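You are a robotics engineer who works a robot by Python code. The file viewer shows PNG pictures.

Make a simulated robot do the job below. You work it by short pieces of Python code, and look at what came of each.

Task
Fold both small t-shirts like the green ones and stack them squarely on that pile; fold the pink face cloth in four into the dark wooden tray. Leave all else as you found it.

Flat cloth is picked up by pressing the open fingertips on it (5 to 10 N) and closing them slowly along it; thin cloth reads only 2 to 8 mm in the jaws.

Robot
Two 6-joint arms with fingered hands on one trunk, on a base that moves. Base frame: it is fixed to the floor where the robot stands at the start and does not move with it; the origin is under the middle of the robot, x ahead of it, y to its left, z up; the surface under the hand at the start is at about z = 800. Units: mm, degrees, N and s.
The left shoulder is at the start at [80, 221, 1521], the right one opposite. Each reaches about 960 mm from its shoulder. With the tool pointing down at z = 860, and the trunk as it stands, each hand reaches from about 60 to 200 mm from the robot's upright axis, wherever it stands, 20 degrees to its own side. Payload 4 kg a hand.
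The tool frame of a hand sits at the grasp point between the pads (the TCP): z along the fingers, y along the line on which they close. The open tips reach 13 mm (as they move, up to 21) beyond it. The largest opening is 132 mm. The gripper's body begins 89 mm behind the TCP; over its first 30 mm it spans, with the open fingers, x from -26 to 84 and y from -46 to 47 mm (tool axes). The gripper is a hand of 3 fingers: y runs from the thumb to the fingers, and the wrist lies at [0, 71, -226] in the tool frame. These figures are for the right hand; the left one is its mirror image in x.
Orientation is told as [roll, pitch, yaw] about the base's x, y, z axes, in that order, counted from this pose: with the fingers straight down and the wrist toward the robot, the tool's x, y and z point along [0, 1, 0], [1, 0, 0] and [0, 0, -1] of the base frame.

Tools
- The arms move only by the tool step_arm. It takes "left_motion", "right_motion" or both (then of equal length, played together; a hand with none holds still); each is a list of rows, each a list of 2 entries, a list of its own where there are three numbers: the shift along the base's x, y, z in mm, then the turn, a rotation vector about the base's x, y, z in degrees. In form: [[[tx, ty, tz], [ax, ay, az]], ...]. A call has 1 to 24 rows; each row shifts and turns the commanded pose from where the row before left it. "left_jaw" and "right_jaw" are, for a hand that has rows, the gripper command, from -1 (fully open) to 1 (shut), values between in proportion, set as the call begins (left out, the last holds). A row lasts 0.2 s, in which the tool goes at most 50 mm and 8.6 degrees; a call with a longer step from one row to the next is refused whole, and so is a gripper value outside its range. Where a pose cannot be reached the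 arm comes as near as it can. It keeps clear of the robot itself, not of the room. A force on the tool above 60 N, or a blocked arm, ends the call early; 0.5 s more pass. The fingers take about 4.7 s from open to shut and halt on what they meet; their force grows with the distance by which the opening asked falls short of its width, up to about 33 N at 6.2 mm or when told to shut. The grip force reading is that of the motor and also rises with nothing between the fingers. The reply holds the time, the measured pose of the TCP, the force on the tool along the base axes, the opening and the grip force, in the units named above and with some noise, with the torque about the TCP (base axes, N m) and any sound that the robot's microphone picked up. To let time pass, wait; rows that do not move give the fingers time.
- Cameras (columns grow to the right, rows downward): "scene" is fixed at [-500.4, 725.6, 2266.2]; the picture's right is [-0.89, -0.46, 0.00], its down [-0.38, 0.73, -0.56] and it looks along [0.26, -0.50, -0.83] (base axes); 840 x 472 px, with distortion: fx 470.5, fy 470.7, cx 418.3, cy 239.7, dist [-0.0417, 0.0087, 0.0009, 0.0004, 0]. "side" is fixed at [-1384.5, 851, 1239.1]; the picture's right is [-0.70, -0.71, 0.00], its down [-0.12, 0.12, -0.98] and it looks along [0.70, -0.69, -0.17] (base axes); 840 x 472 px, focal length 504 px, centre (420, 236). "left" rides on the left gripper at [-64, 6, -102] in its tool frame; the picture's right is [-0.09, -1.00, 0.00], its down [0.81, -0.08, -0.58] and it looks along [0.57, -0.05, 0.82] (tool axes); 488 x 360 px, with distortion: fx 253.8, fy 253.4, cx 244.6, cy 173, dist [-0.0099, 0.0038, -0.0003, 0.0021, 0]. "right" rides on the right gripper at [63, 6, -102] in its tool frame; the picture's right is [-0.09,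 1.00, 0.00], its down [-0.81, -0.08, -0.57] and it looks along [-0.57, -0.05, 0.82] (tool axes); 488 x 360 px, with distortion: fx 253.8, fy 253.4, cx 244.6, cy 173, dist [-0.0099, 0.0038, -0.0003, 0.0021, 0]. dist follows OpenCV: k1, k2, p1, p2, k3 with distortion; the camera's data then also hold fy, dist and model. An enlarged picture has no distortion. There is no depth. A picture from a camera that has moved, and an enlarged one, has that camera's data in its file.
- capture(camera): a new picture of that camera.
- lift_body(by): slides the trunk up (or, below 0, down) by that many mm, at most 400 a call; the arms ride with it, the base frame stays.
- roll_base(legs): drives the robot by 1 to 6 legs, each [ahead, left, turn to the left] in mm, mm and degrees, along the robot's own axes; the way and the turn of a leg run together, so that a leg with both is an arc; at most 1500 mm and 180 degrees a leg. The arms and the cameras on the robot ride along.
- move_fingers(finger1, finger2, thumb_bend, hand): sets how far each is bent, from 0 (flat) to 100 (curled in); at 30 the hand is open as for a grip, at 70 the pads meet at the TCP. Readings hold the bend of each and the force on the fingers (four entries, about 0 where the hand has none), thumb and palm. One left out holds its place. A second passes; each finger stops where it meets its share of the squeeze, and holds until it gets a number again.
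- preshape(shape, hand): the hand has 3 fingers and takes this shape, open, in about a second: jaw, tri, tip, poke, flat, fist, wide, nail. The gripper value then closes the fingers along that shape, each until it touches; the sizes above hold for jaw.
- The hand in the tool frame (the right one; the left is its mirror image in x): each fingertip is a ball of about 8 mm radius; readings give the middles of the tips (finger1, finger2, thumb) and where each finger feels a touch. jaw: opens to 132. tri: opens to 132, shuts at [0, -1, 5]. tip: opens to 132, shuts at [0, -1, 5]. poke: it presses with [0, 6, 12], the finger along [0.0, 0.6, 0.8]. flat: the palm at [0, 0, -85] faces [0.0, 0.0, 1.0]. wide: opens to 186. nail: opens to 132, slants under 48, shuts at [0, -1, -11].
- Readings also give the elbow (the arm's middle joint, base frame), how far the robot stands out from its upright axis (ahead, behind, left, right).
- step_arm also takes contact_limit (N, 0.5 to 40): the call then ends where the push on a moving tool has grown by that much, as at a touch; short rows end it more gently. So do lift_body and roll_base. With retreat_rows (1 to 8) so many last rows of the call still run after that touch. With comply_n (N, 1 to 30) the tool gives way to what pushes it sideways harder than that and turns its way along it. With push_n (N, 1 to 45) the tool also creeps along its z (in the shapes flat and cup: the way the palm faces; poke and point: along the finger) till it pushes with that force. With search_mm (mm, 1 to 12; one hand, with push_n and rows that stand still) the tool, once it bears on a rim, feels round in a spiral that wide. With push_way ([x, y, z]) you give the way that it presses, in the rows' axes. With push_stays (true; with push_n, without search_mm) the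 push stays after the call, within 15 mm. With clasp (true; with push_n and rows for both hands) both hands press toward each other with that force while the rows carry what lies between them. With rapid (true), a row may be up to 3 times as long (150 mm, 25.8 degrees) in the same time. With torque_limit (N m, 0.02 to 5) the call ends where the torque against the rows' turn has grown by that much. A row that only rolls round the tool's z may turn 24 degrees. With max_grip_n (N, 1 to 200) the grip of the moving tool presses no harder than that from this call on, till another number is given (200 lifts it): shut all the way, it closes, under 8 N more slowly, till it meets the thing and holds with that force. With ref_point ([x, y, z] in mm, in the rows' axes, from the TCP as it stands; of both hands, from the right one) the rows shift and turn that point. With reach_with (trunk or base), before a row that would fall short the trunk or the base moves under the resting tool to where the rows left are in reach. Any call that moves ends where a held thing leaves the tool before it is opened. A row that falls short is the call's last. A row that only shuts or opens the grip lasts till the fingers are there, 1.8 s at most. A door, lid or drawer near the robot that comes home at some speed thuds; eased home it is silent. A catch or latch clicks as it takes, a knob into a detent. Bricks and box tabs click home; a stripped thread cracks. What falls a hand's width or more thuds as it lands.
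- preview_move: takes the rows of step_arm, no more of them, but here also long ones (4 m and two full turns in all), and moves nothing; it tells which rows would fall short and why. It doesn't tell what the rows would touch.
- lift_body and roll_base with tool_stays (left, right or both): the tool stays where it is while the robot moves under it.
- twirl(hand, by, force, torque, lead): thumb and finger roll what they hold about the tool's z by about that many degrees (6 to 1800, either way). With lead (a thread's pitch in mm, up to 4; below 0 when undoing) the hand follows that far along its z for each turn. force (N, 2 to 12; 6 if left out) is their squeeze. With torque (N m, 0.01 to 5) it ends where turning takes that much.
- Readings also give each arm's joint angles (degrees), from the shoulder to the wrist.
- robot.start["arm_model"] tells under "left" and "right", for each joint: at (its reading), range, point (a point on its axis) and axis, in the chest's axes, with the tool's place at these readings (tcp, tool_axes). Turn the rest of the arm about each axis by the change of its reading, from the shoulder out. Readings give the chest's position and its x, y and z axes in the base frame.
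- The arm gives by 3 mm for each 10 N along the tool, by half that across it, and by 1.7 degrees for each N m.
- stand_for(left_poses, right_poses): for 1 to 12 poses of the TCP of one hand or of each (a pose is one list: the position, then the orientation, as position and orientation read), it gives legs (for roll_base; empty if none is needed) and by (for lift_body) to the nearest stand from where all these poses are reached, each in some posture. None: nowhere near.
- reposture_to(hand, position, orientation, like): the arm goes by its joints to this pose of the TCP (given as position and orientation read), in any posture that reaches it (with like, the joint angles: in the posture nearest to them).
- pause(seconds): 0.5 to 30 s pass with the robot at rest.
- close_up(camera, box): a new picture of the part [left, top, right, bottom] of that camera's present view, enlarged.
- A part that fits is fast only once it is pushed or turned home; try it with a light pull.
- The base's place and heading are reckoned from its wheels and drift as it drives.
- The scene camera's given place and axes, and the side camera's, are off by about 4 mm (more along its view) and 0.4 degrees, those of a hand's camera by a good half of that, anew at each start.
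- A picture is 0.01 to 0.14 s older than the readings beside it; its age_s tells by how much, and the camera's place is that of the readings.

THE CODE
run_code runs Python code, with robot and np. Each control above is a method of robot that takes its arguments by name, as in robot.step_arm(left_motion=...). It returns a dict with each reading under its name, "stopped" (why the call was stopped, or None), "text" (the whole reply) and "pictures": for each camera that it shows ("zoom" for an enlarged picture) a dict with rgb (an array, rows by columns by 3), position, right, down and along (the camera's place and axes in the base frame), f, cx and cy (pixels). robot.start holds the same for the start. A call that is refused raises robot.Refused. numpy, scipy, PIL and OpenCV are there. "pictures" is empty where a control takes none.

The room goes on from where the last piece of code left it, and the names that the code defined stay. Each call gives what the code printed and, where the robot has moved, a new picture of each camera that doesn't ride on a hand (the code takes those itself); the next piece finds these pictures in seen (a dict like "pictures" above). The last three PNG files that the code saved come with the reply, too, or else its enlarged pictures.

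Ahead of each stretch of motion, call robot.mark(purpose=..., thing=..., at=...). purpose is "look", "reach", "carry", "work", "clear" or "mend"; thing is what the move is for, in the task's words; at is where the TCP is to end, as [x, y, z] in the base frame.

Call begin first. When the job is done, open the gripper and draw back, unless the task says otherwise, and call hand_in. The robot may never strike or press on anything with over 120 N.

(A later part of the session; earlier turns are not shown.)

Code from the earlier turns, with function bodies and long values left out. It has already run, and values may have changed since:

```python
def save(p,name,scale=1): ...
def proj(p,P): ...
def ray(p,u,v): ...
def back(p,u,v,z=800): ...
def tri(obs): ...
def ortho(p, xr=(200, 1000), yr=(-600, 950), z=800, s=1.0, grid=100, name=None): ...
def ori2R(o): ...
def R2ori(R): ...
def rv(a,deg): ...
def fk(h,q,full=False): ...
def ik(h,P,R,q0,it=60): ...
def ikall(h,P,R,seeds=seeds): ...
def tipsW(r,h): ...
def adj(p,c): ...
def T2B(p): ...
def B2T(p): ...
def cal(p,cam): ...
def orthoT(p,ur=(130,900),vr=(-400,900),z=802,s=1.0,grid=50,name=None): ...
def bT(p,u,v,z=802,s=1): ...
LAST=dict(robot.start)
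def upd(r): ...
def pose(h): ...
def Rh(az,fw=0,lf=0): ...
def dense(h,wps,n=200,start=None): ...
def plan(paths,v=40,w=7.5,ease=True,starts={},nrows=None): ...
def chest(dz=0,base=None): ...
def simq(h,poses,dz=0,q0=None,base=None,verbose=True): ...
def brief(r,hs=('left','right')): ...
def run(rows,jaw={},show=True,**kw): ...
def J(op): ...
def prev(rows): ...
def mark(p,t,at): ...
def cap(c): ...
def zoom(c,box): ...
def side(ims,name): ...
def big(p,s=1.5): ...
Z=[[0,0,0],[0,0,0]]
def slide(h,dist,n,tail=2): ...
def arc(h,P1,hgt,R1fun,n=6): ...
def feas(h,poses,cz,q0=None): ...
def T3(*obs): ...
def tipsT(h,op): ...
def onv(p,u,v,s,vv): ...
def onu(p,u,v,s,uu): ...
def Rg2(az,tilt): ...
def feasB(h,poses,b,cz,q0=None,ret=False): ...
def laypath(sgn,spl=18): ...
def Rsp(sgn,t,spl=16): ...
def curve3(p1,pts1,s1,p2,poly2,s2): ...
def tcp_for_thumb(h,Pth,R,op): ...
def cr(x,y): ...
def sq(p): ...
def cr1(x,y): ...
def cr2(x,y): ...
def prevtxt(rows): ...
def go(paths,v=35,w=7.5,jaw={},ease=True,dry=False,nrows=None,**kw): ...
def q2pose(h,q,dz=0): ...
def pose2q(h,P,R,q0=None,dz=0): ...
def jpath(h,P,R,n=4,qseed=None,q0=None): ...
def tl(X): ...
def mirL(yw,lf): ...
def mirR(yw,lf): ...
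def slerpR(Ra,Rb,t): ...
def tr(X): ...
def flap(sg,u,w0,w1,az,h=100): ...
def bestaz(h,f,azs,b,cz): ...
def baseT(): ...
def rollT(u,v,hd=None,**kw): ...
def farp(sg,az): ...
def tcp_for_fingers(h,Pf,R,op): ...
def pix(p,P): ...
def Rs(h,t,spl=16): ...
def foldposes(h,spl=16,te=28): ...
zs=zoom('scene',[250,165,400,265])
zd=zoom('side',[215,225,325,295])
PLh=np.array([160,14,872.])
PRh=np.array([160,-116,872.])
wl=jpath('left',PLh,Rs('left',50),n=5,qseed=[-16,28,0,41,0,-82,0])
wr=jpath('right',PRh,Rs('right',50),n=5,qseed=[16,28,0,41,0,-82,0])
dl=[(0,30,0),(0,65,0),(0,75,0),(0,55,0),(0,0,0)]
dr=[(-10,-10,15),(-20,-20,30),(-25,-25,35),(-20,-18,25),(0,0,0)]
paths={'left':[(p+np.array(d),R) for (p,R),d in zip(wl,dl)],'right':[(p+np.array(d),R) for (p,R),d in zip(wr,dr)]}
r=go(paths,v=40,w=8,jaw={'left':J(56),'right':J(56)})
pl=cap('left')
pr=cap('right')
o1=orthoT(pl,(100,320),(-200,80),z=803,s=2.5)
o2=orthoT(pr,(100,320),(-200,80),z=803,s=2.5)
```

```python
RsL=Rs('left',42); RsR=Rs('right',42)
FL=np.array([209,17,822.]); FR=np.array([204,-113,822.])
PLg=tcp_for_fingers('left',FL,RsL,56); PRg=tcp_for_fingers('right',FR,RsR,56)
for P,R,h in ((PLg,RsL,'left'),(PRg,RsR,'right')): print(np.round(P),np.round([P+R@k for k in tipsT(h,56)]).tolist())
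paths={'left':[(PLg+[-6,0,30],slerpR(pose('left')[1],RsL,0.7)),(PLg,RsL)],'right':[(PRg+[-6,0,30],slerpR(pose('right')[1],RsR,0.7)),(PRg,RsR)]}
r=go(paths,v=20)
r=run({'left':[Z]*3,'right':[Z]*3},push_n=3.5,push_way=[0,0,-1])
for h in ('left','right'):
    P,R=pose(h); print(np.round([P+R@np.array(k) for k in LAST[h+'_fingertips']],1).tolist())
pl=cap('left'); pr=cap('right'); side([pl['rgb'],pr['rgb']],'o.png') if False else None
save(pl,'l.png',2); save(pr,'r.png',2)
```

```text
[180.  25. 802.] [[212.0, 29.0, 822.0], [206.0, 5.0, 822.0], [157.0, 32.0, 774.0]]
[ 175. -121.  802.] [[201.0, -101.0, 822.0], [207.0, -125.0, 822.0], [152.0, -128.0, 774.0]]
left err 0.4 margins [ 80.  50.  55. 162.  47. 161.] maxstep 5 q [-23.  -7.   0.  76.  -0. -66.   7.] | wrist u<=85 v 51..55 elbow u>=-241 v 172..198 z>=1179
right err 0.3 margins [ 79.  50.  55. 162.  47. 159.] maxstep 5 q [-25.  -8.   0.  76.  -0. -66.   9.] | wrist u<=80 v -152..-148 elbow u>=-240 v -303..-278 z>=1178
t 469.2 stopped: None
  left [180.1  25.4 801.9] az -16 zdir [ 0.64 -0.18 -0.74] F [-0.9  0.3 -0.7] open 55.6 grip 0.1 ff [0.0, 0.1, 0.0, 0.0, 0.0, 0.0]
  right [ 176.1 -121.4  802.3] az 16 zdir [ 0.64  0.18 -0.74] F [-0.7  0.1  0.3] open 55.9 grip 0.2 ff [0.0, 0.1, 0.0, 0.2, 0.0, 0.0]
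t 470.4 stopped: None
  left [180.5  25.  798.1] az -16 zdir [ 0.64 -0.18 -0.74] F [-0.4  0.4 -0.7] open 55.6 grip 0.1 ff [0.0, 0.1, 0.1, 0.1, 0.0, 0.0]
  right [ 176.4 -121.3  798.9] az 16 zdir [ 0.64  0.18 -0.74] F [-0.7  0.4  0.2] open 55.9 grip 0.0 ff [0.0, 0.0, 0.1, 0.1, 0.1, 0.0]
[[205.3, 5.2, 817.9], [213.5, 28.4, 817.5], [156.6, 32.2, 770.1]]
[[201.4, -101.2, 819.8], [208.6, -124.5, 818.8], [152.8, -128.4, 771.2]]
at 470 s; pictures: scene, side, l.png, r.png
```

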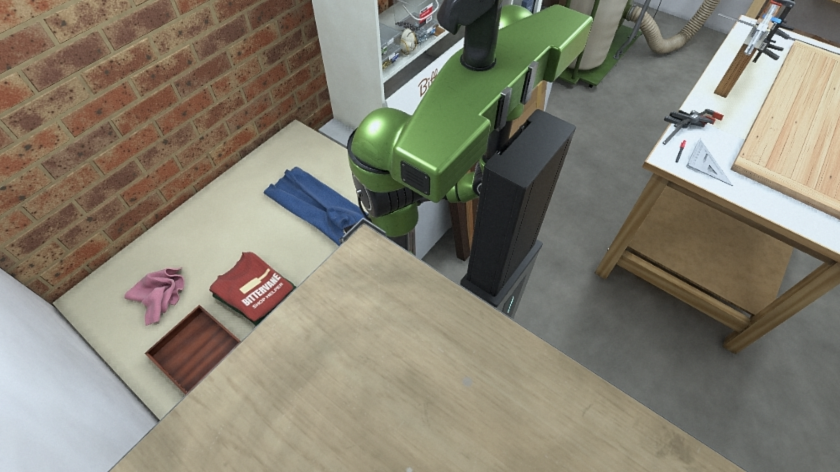

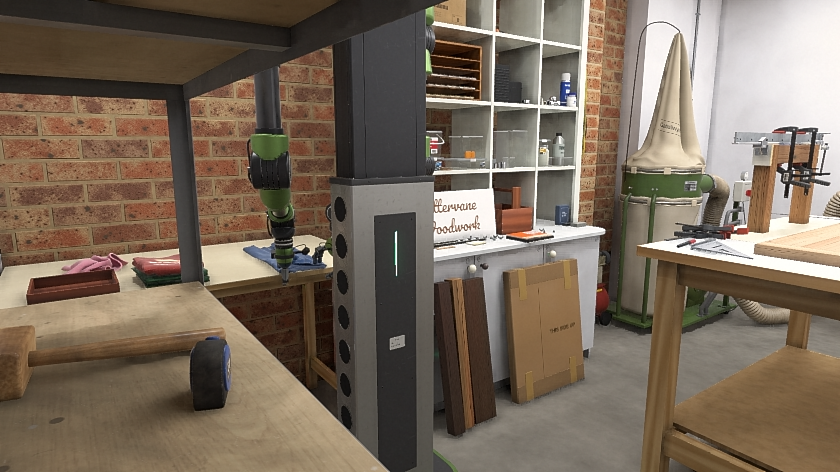

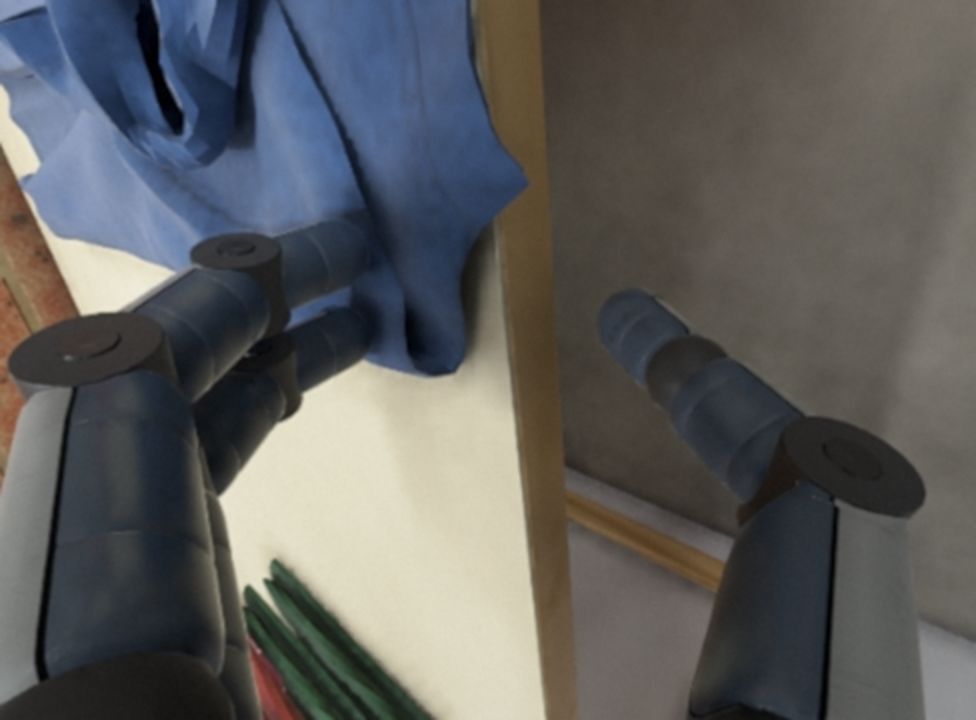

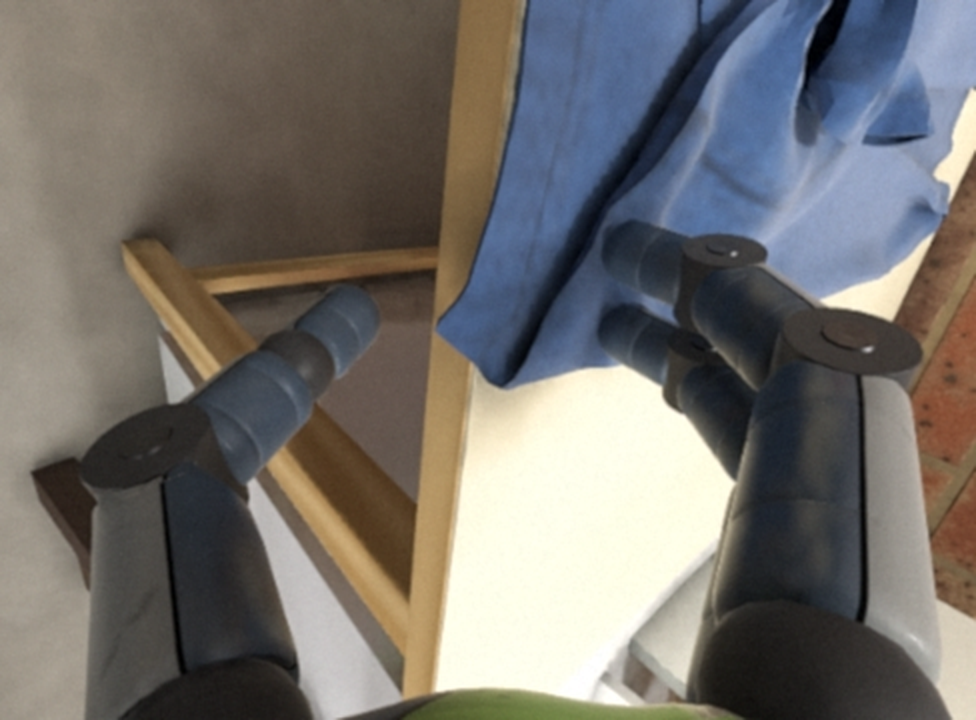

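```python
r=run({'left':[Z]*6,'right':[Z]*6},push_n=3.5,push_way=[0,0,-1])
def tips(h):
    P,R=pose(h); return np.round([P+R@np.array(k) for k in LAST[h+'_fingertips']],1)
print(tips('left').tolist(),tips('right').tolist())
fl=LAST['left_force'][2]; fr=LAST['right_force'][2]
if fl>1.5 and fr>1.5:
    d=T2B(np.array([-33/8,0,0.])).tolist()
    r=run({'left':[[d,[0,0,0]]]*8+[Z],'right':[[d,[0,0,0]]]*8+[Z]},push_n=3,push_way=[0,0,-1])
    print(tips('left').tolist(),tips('right').tolist())
pl=cap('left'); pr=cap('right'); save(pl,'l.png',2); save(pr,'r.png',2)
```

```text
t 472.0 stopped: None
  left [180.4  25.2 790.6] az -16 zdir [ 0.64 -0.18 -0.74] F [-0.8  0.7  0.9] open 56.2 grip 0.0 ff [0.0, 0.0, 0.0, 0.1, 0.0, 0.1]
  right [ 176.4 -121.1  793.3] az 16 zdir [ 0.65  0.18 -0.74] F [-0.5  0.3  1.3] open 55.9 grip 0.0 ff [0.0, 0.0, 0.1, 0.1, 0.1, 0.1]
[[205.6, 5.3, 811.3], [213.8, 28.5, 811.8], [156.5, 32.4, 762.5]] [[201.4, -101.0, 814.2], [208.6, -124.3, 813.2], [152.8, -128.3, 765.6]]
at 472 s; pictures: scene, side, l.png, r.png
```

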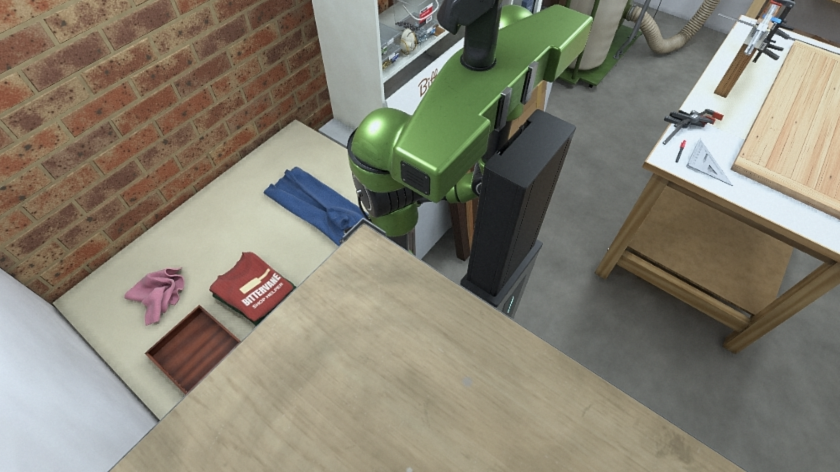

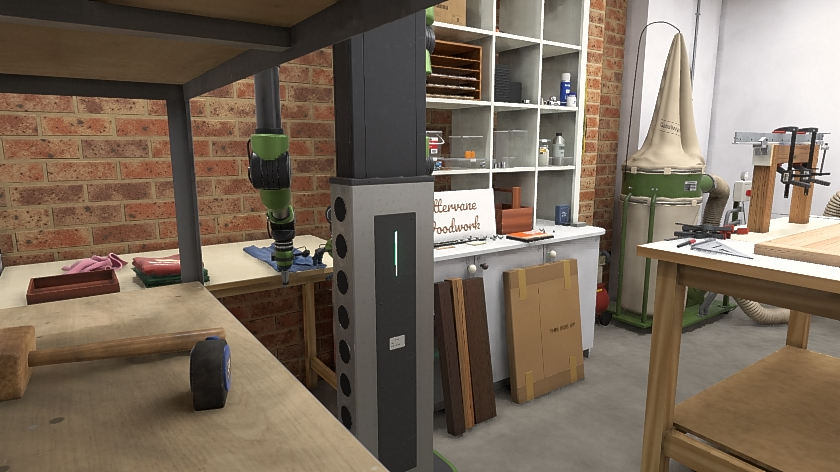

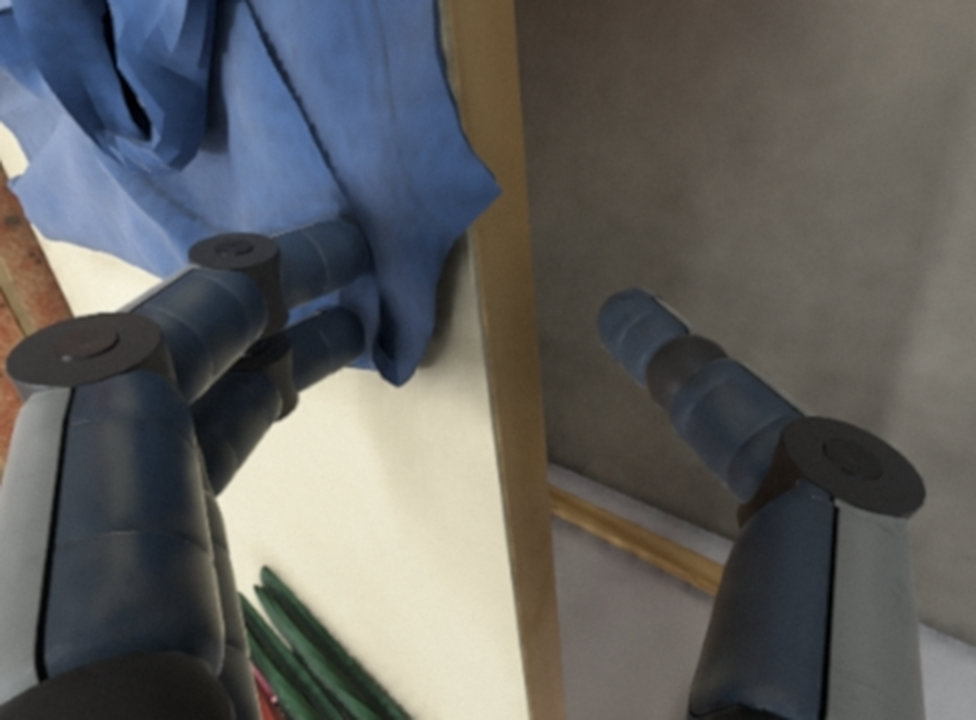

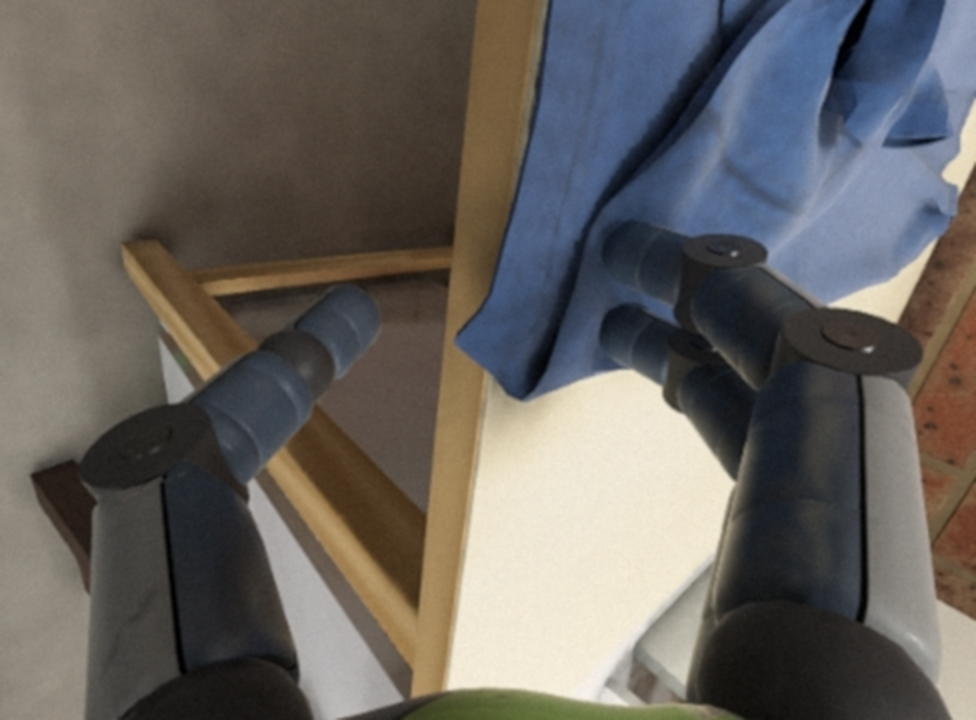

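```python
d=T2B(np.array([-33/8,0,0.])).tolist()
r=run({'left':[[d,[0,0,0]]]*8+[Z],'right':[[d,[0,0,0]]]*8+[Z]},push_n=2.5,push_way=[0,0,-1])
print(tips('left').tolist(),tips('right').tolist())
pl=cap('left'); pr=cap('right'); save(pl,'l.png',2); save(pr,'r.png',2)
zs=zoom('scene',[250,165,400,265]); 
o=orthoT(zs,(130,700),(-300,120),z=808,s=1.7,name='os.png')
```

```text
t 474.4 stopped: None
  left [147.4  25.1 790.4] az -16 zdir [ 0.65 -0.18 -0.74] F [0.3 0.1 2.4] open 55.8 grip 0.0 ff [0.1, 0.1, 0.0, 0.0, 0.0, 0.1]
  right [ 142.4 -121.3  790.7] az 16 zdir [ 0.65  0.18 -0.74] F [0.8 0.6 2.3] open 56.5 grip 0.0 ff [0.0, 0.1, 0.0, 0.0, 0.0, 0.0]
[[172.6, 5.2, 811.2], [179.0, 28.2, 810.8], [123.6, 32.3, 762.3]] [[167.4, -101.2, 811.6], [174.6, -124.5, 810.7], [118.8, -128.5, 763.0]]
at 474 s; pictures: scene, side, l.png, r.png, os.png
```

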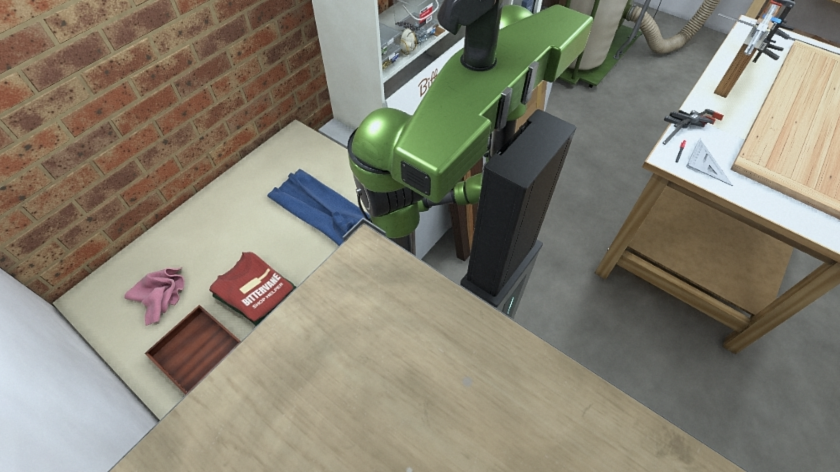

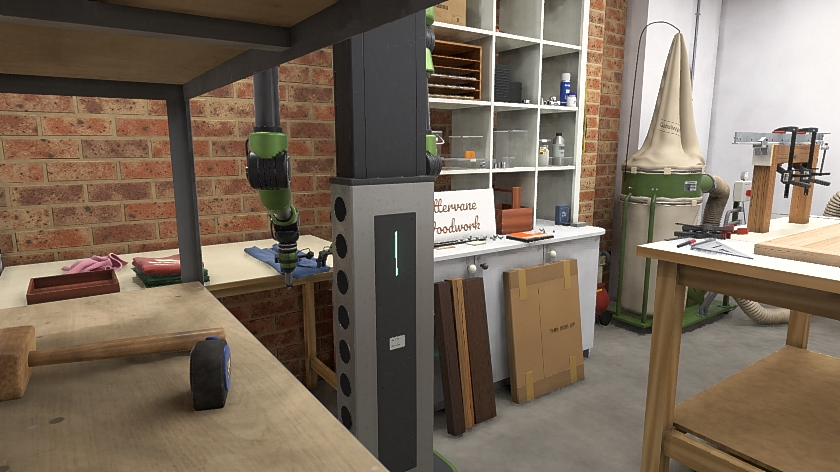

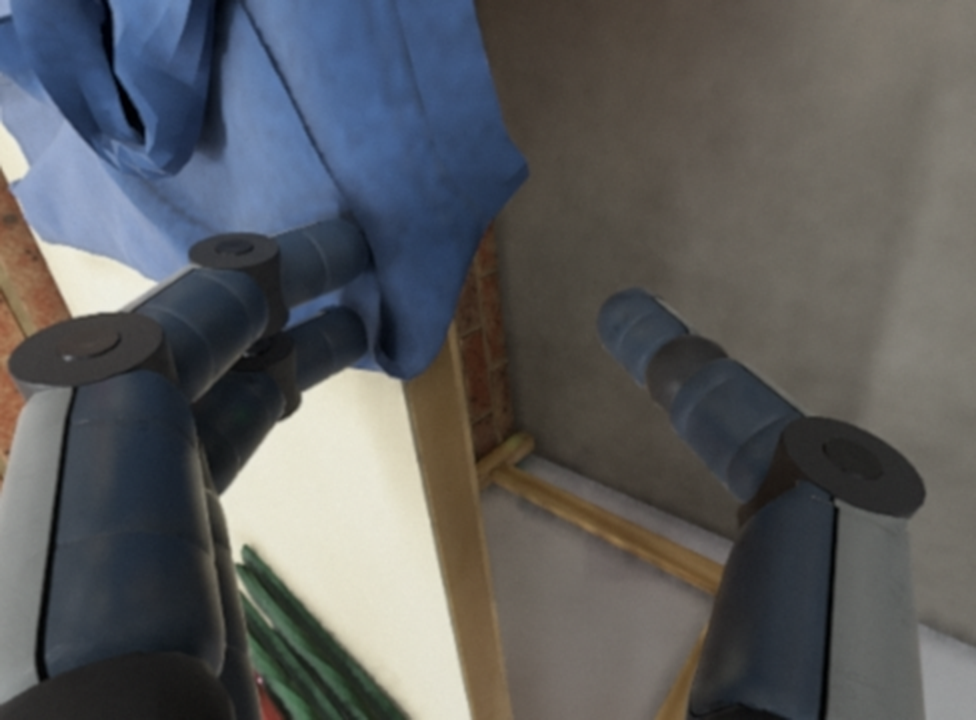

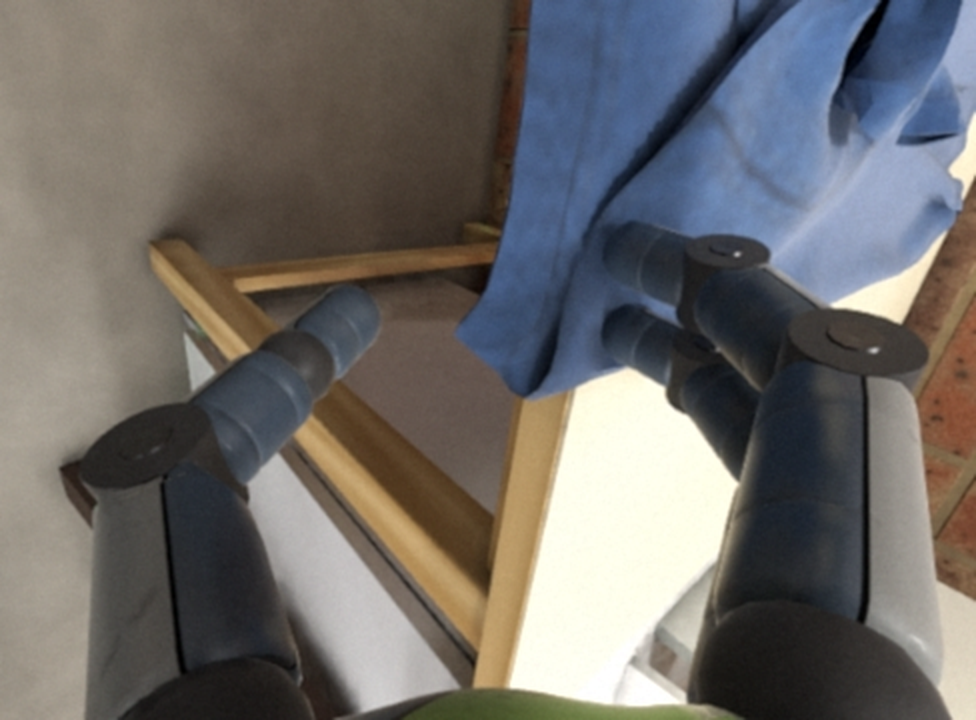

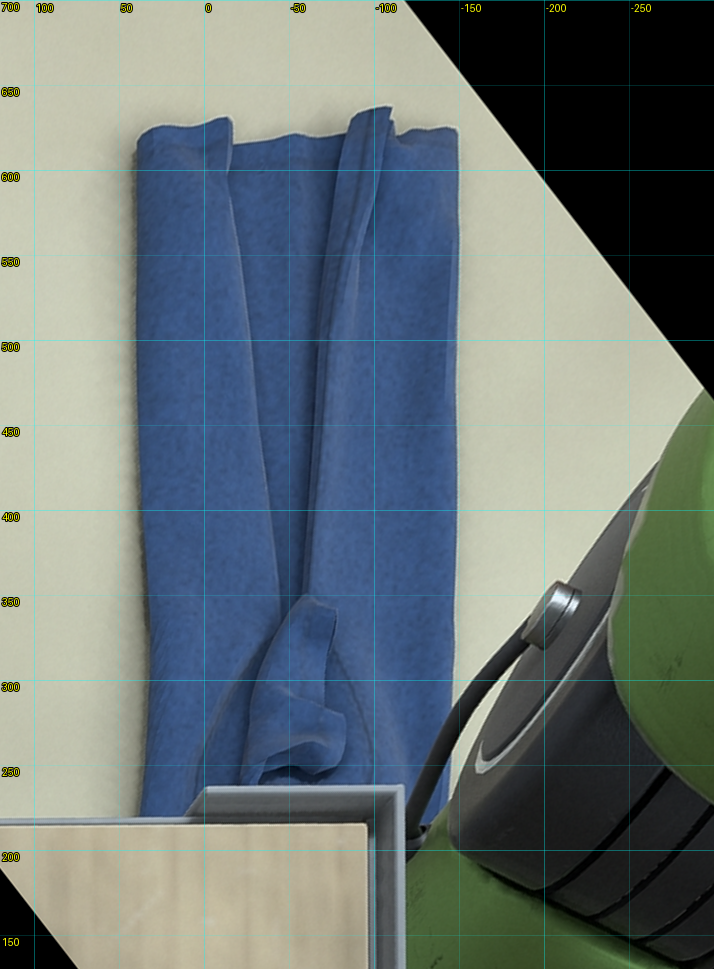

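```python
rows={}
for h,back in (('left',-7),('right',-3)):
    P,R=pose(h); rr=[]
    for i in range(10):
        d=R[:,1]*2.75
        if i<2: d=d+np.array([back/2,0,1.0])
        rr.append([T2B(d).tolist(),[0,0,0]])
    rows[h]=rr+[Z]*4
r=run(rows,jaw={'left':1,'right':1})
print(tips('left').tolist(),tips('right').tolist())
pl=cap('left'); pr=cap('right'); save(pl,'l.png',2); save(pr,'r.png',2)
```

```text
t 477.8 stopped: None
  left [160.2  19.1 811.1] az -16 zdir [ 0.65 -0.18 -0.74] F [-0.  -0.5  2.3] open 0.0 grip 33.1 ff [0.0, 0.1, 0.0, 0.1, 0.0, 0.0]
  right [ 160.  -115.4  811.8] az 16 zdir [ 0.65  0.18 -0.74] F [0.6 0.8 4.3] open 0.0 grip 33.0 ff [0.1, 0.1, 0.1, 0.1, 0.0, 0.0]
[[164.8, 4.9, 810.2], [174.7, 27.5, 813.3], [160.0, 19.3, 805.5]] [[166.6, -101.1, 812.3], [176.0, -123.4, 813.8], [159.4, -115.2, 806.3]]
at 478 s; pictures: scene, side, l.png, r.png
```

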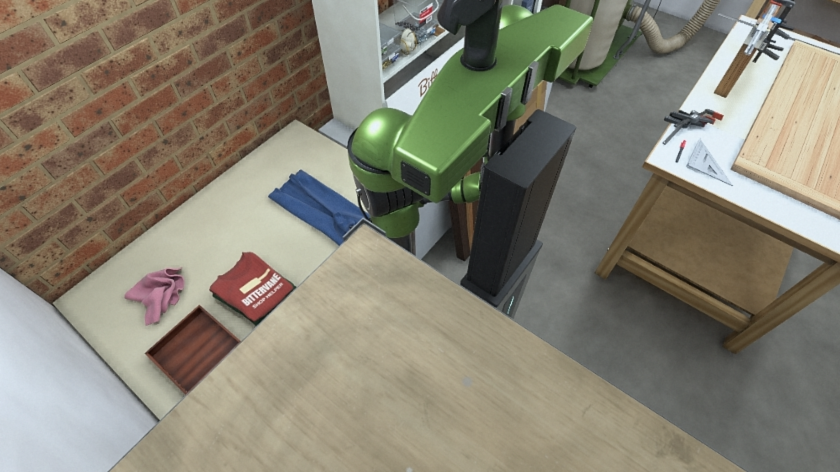

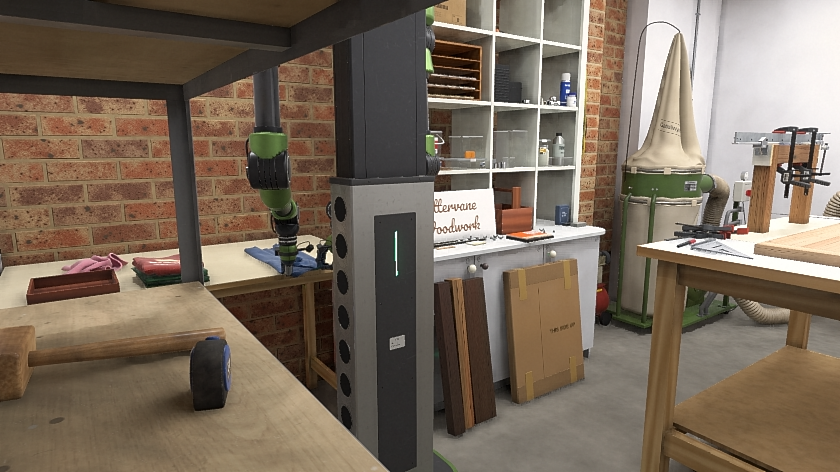

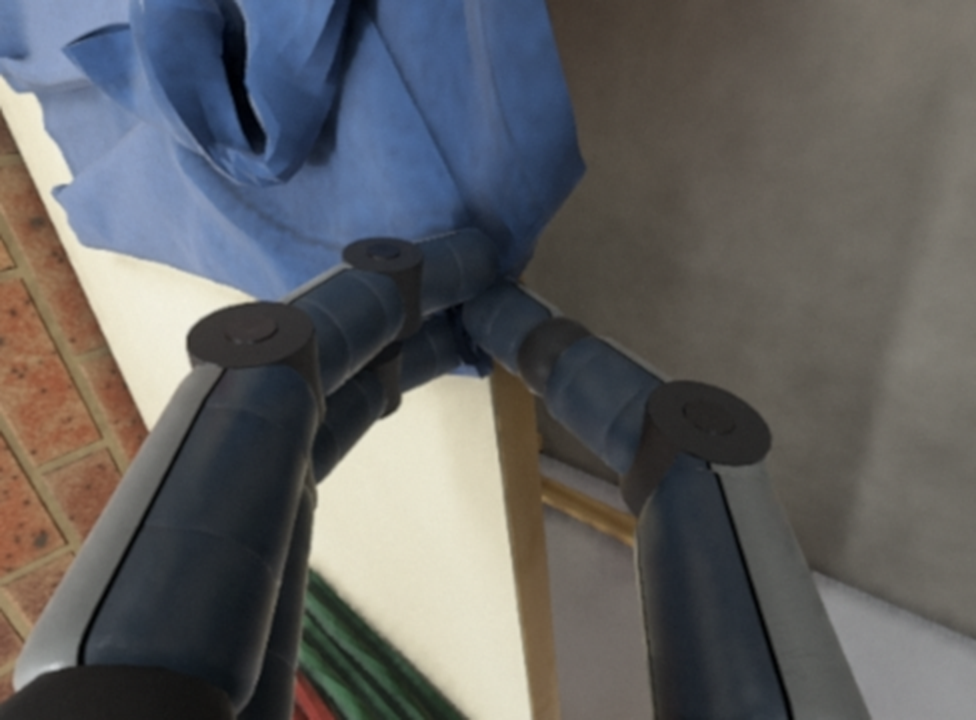

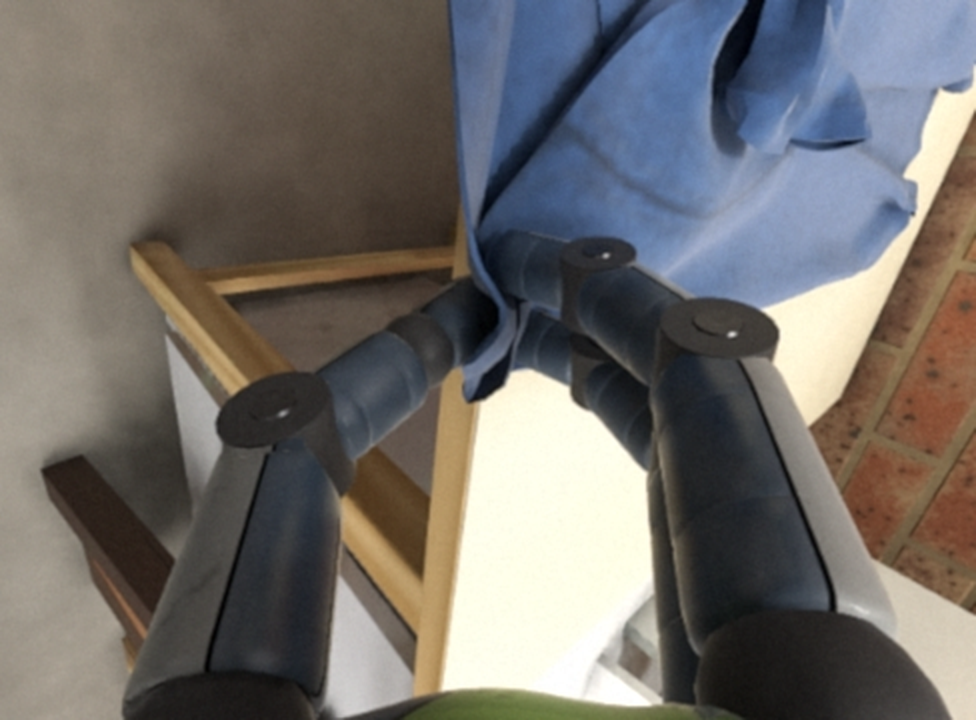

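```python
mark('work','blue t-shirt halving fold',[345,14,850])
def two(pts,vl=19,vr=-115.5):
    return {'left':[(np.array([u,vl+dv,z],float),Rs('left',t)) for (u,dv,z,t) in pts],'right':[(np.array([u,vr+dv,z],float),Rs('right',t)) for (u,dv,z,t) in pts]}
paths=two([(150,0,835,43),(128,0,900,46),(118,0,970,50),(118,0,1020,52)])
r=go(paths,v=20)
pl=cap('left'); pr=cap('right'); 
zs=zoom('scene',[250,165,400,265]); 
o=orthoT(zs,(130,700),(-300,120),z=808,s=1.7,name='os.png')
zd=zoom('side',[215,195,345,295]); save(zd,'zd.png',1)
from PIL import Image
Image.fromarray(np.hstack([pl['rgb'],pr['rgb']])).resize((1464,540)).save('lr.png')
```

```text
left err 0.5 margins [ 74.  39.  22. 161.  29. 155.] maxstep 5 q [-33. -27.   0. 125.  -3. -86.  17.] | wrist u<=59 v 46..56 elbow u>=-299 v 186..244 z>=1180
right err 0.5 margins [ 72.  39.  22. 160.  28. 153.] maxstep 5 q [-35. -27.   0. 125.  -4. -87.  19.] | wrist u<=58 v -152..-142 elbow u>=-292 v -349..-290 z>=1180
t 481.2 stopped: None
  left [ 116.6   19.  1018.2] az -16 zdir [ 0.76 -0.22 -0.62] F [-1.4 -0.  -1.5] open 0.0 grip 32.6 ff [0.1, 0.0, 0.1, 0.0, 0.1, 0.0]
  right [ 116.5 -116.1 1018.7] az 16 zdir [ 0.75  0.22 -0.63] F [ 0.2  0.1 -1.1] open 0.0 grip 33.1 ff [0.0, 0.1, 0.1, 0.0, 0.0, 0.0]
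at 481 s; pictures: scene, side, os.png, zd.png, lr.png
```

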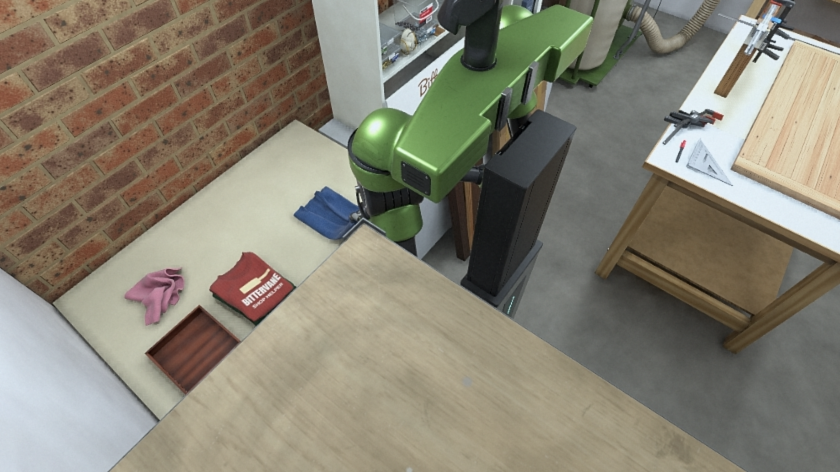

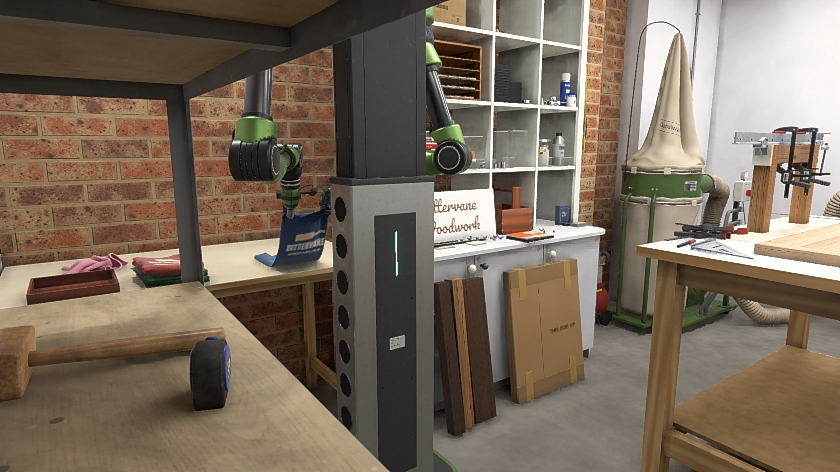

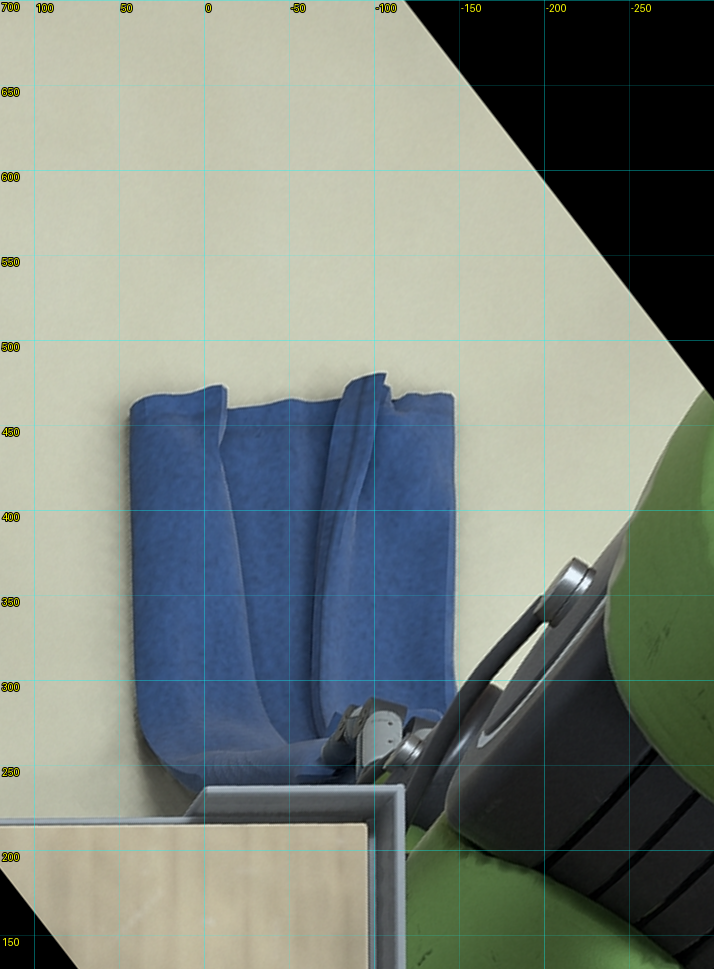

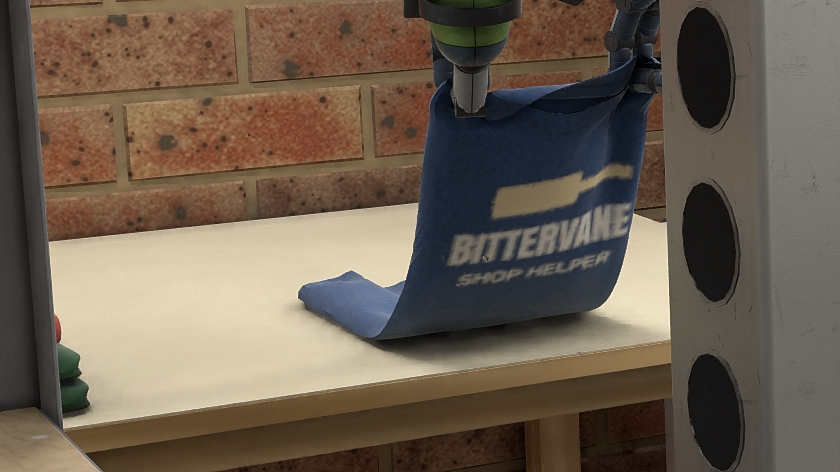

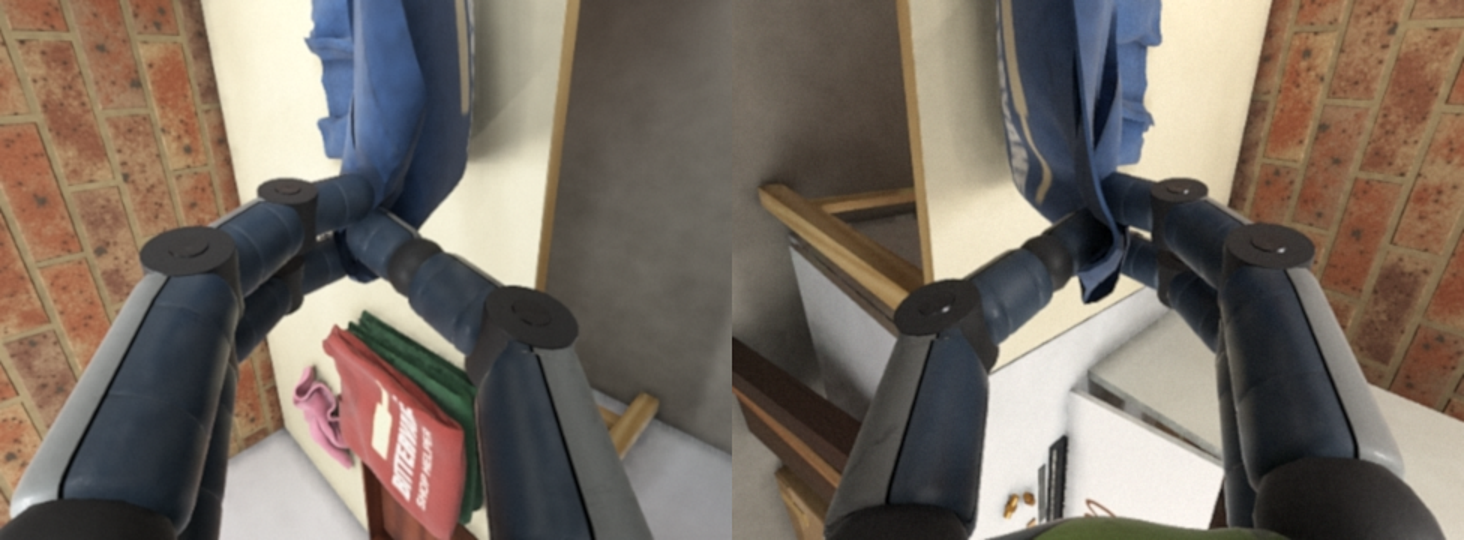

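```python
for pts in ([(80,0,1012,50),(38,0,1005,46)],[(70,0,1000,48),(22,0,975,44)]):
    try: go(two(pts),v=20,dry=True)
    except Exception as e: print(e)
```

```text
left err 0.3 margins [ 61.  32.  18. 160.  26. 142.] maxstep 3 q [-46. -34.   0. 129.  -3. -89.  30.] | wrist u<=-20 v 50..56 elbow u>=-310 v 251..299 z>=1207
right err 0.3 margins [ 59.  33.  19. 160.  25. 140.] maxstep 3 q [-48. -33.   0. 128.  -3. -90.  32.] | wrist u<=-18 v -152..-146 elbow u>=-302 v -403..-355 z>=1204
ok 5 rows
left err 0.2 margins [ 58.  31.  21. 161.  28. 139.] maxstep 3 q [-49. -35.   0. 124.  -2. -86.  33.] | wrist u<=-17 v 48..56 elbow u>=-308 v 249..307 z>=1207
right err 0.2 margins [ 56.  32.  22. 161.  27. 137.] maxstep 3 q [-51. -34.   0. 124.  -2. -87.  35.] | wrist u<=-16 v -152..-144 elbow u>=-301 v -410..-353 z>=1204
ok 7 rows
at 481 s; pictures: scene, side
```

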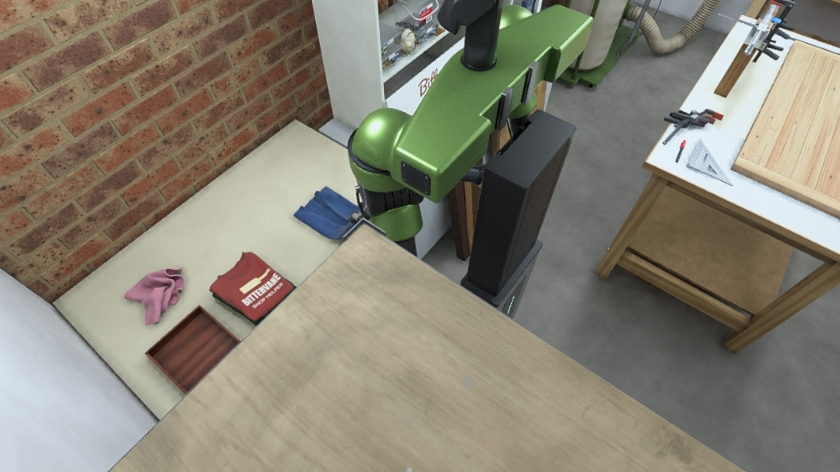

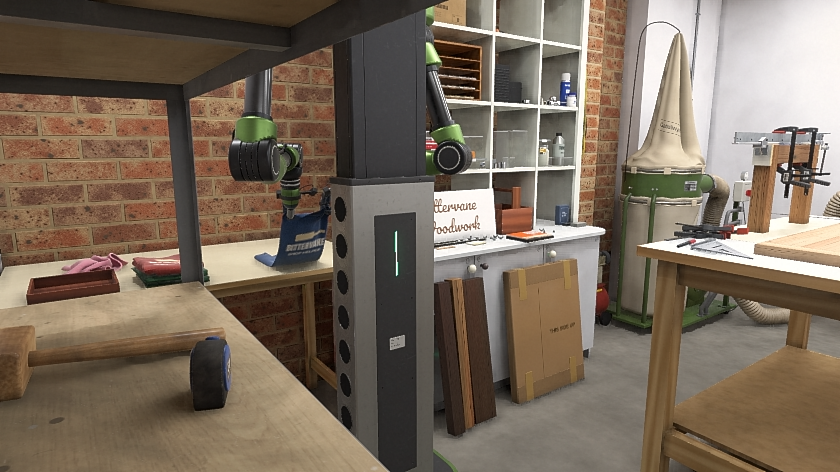

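```python
r=go(two([(80,0,1015,50),(38,0,1010,47)]),v=20)
zs=zoom('scene',[250,165,400,265]); 
o=orthoT(zs,(130,500),(-250,120),z=808,s=2,name='os.png')
zd=zoom('side',[215,195,345,295]); save(zd,'zd.png',1)
pl=cap('left'); pr=cap('right'); 
def lr(pl,pr,name='lr.png'): Image.fromarray(np.hstack([pl['rgb'],pr['rgb']])).resize((1464,540),Image.LANCZOS).save(name)
lr(pl,pr)
```

```text
left err 0.3 margins [ 60.  31.  18. 160.  26. 141.] maxstep 4 q [-47. -35.   0. 129.  -3. -89.  31.] | wrist u<=-20 v 51..56 elbow u>=-310 v 251..302 z>=1207
right err 0.3 margins [ 58.  32.  18. 160.  26. 139.] maxstep 4 q [-49. -34.   0. 129.  -4. -89.  33.] | wrist u<=-18 v -152..-147 elbow u>=-303 v -406..-355 z>=1204
t 483.0 stopped: None
  left [  38.3   19.6 1010. ] az -16 zdir [ 0.7  -0.2  -0.68] F [-0.5 -0.1 -1.7] open 0.0 grip 32.3 ff [0.0, 0.1, 0.1, 0.0, 0.0, 0.0]
  right [  38.3 -115.2 1009.9] az 16 zdir [ 0.71  0.2  -0.68] F [-0.1  0.4 -0.4] open 0.0 grip 32.8 ff [0.0, 0.1, 0.1, 0.0, 0.0, 0.0]
at 483 s; pictures: scene, side, os.png, zd.png, lr.png
```

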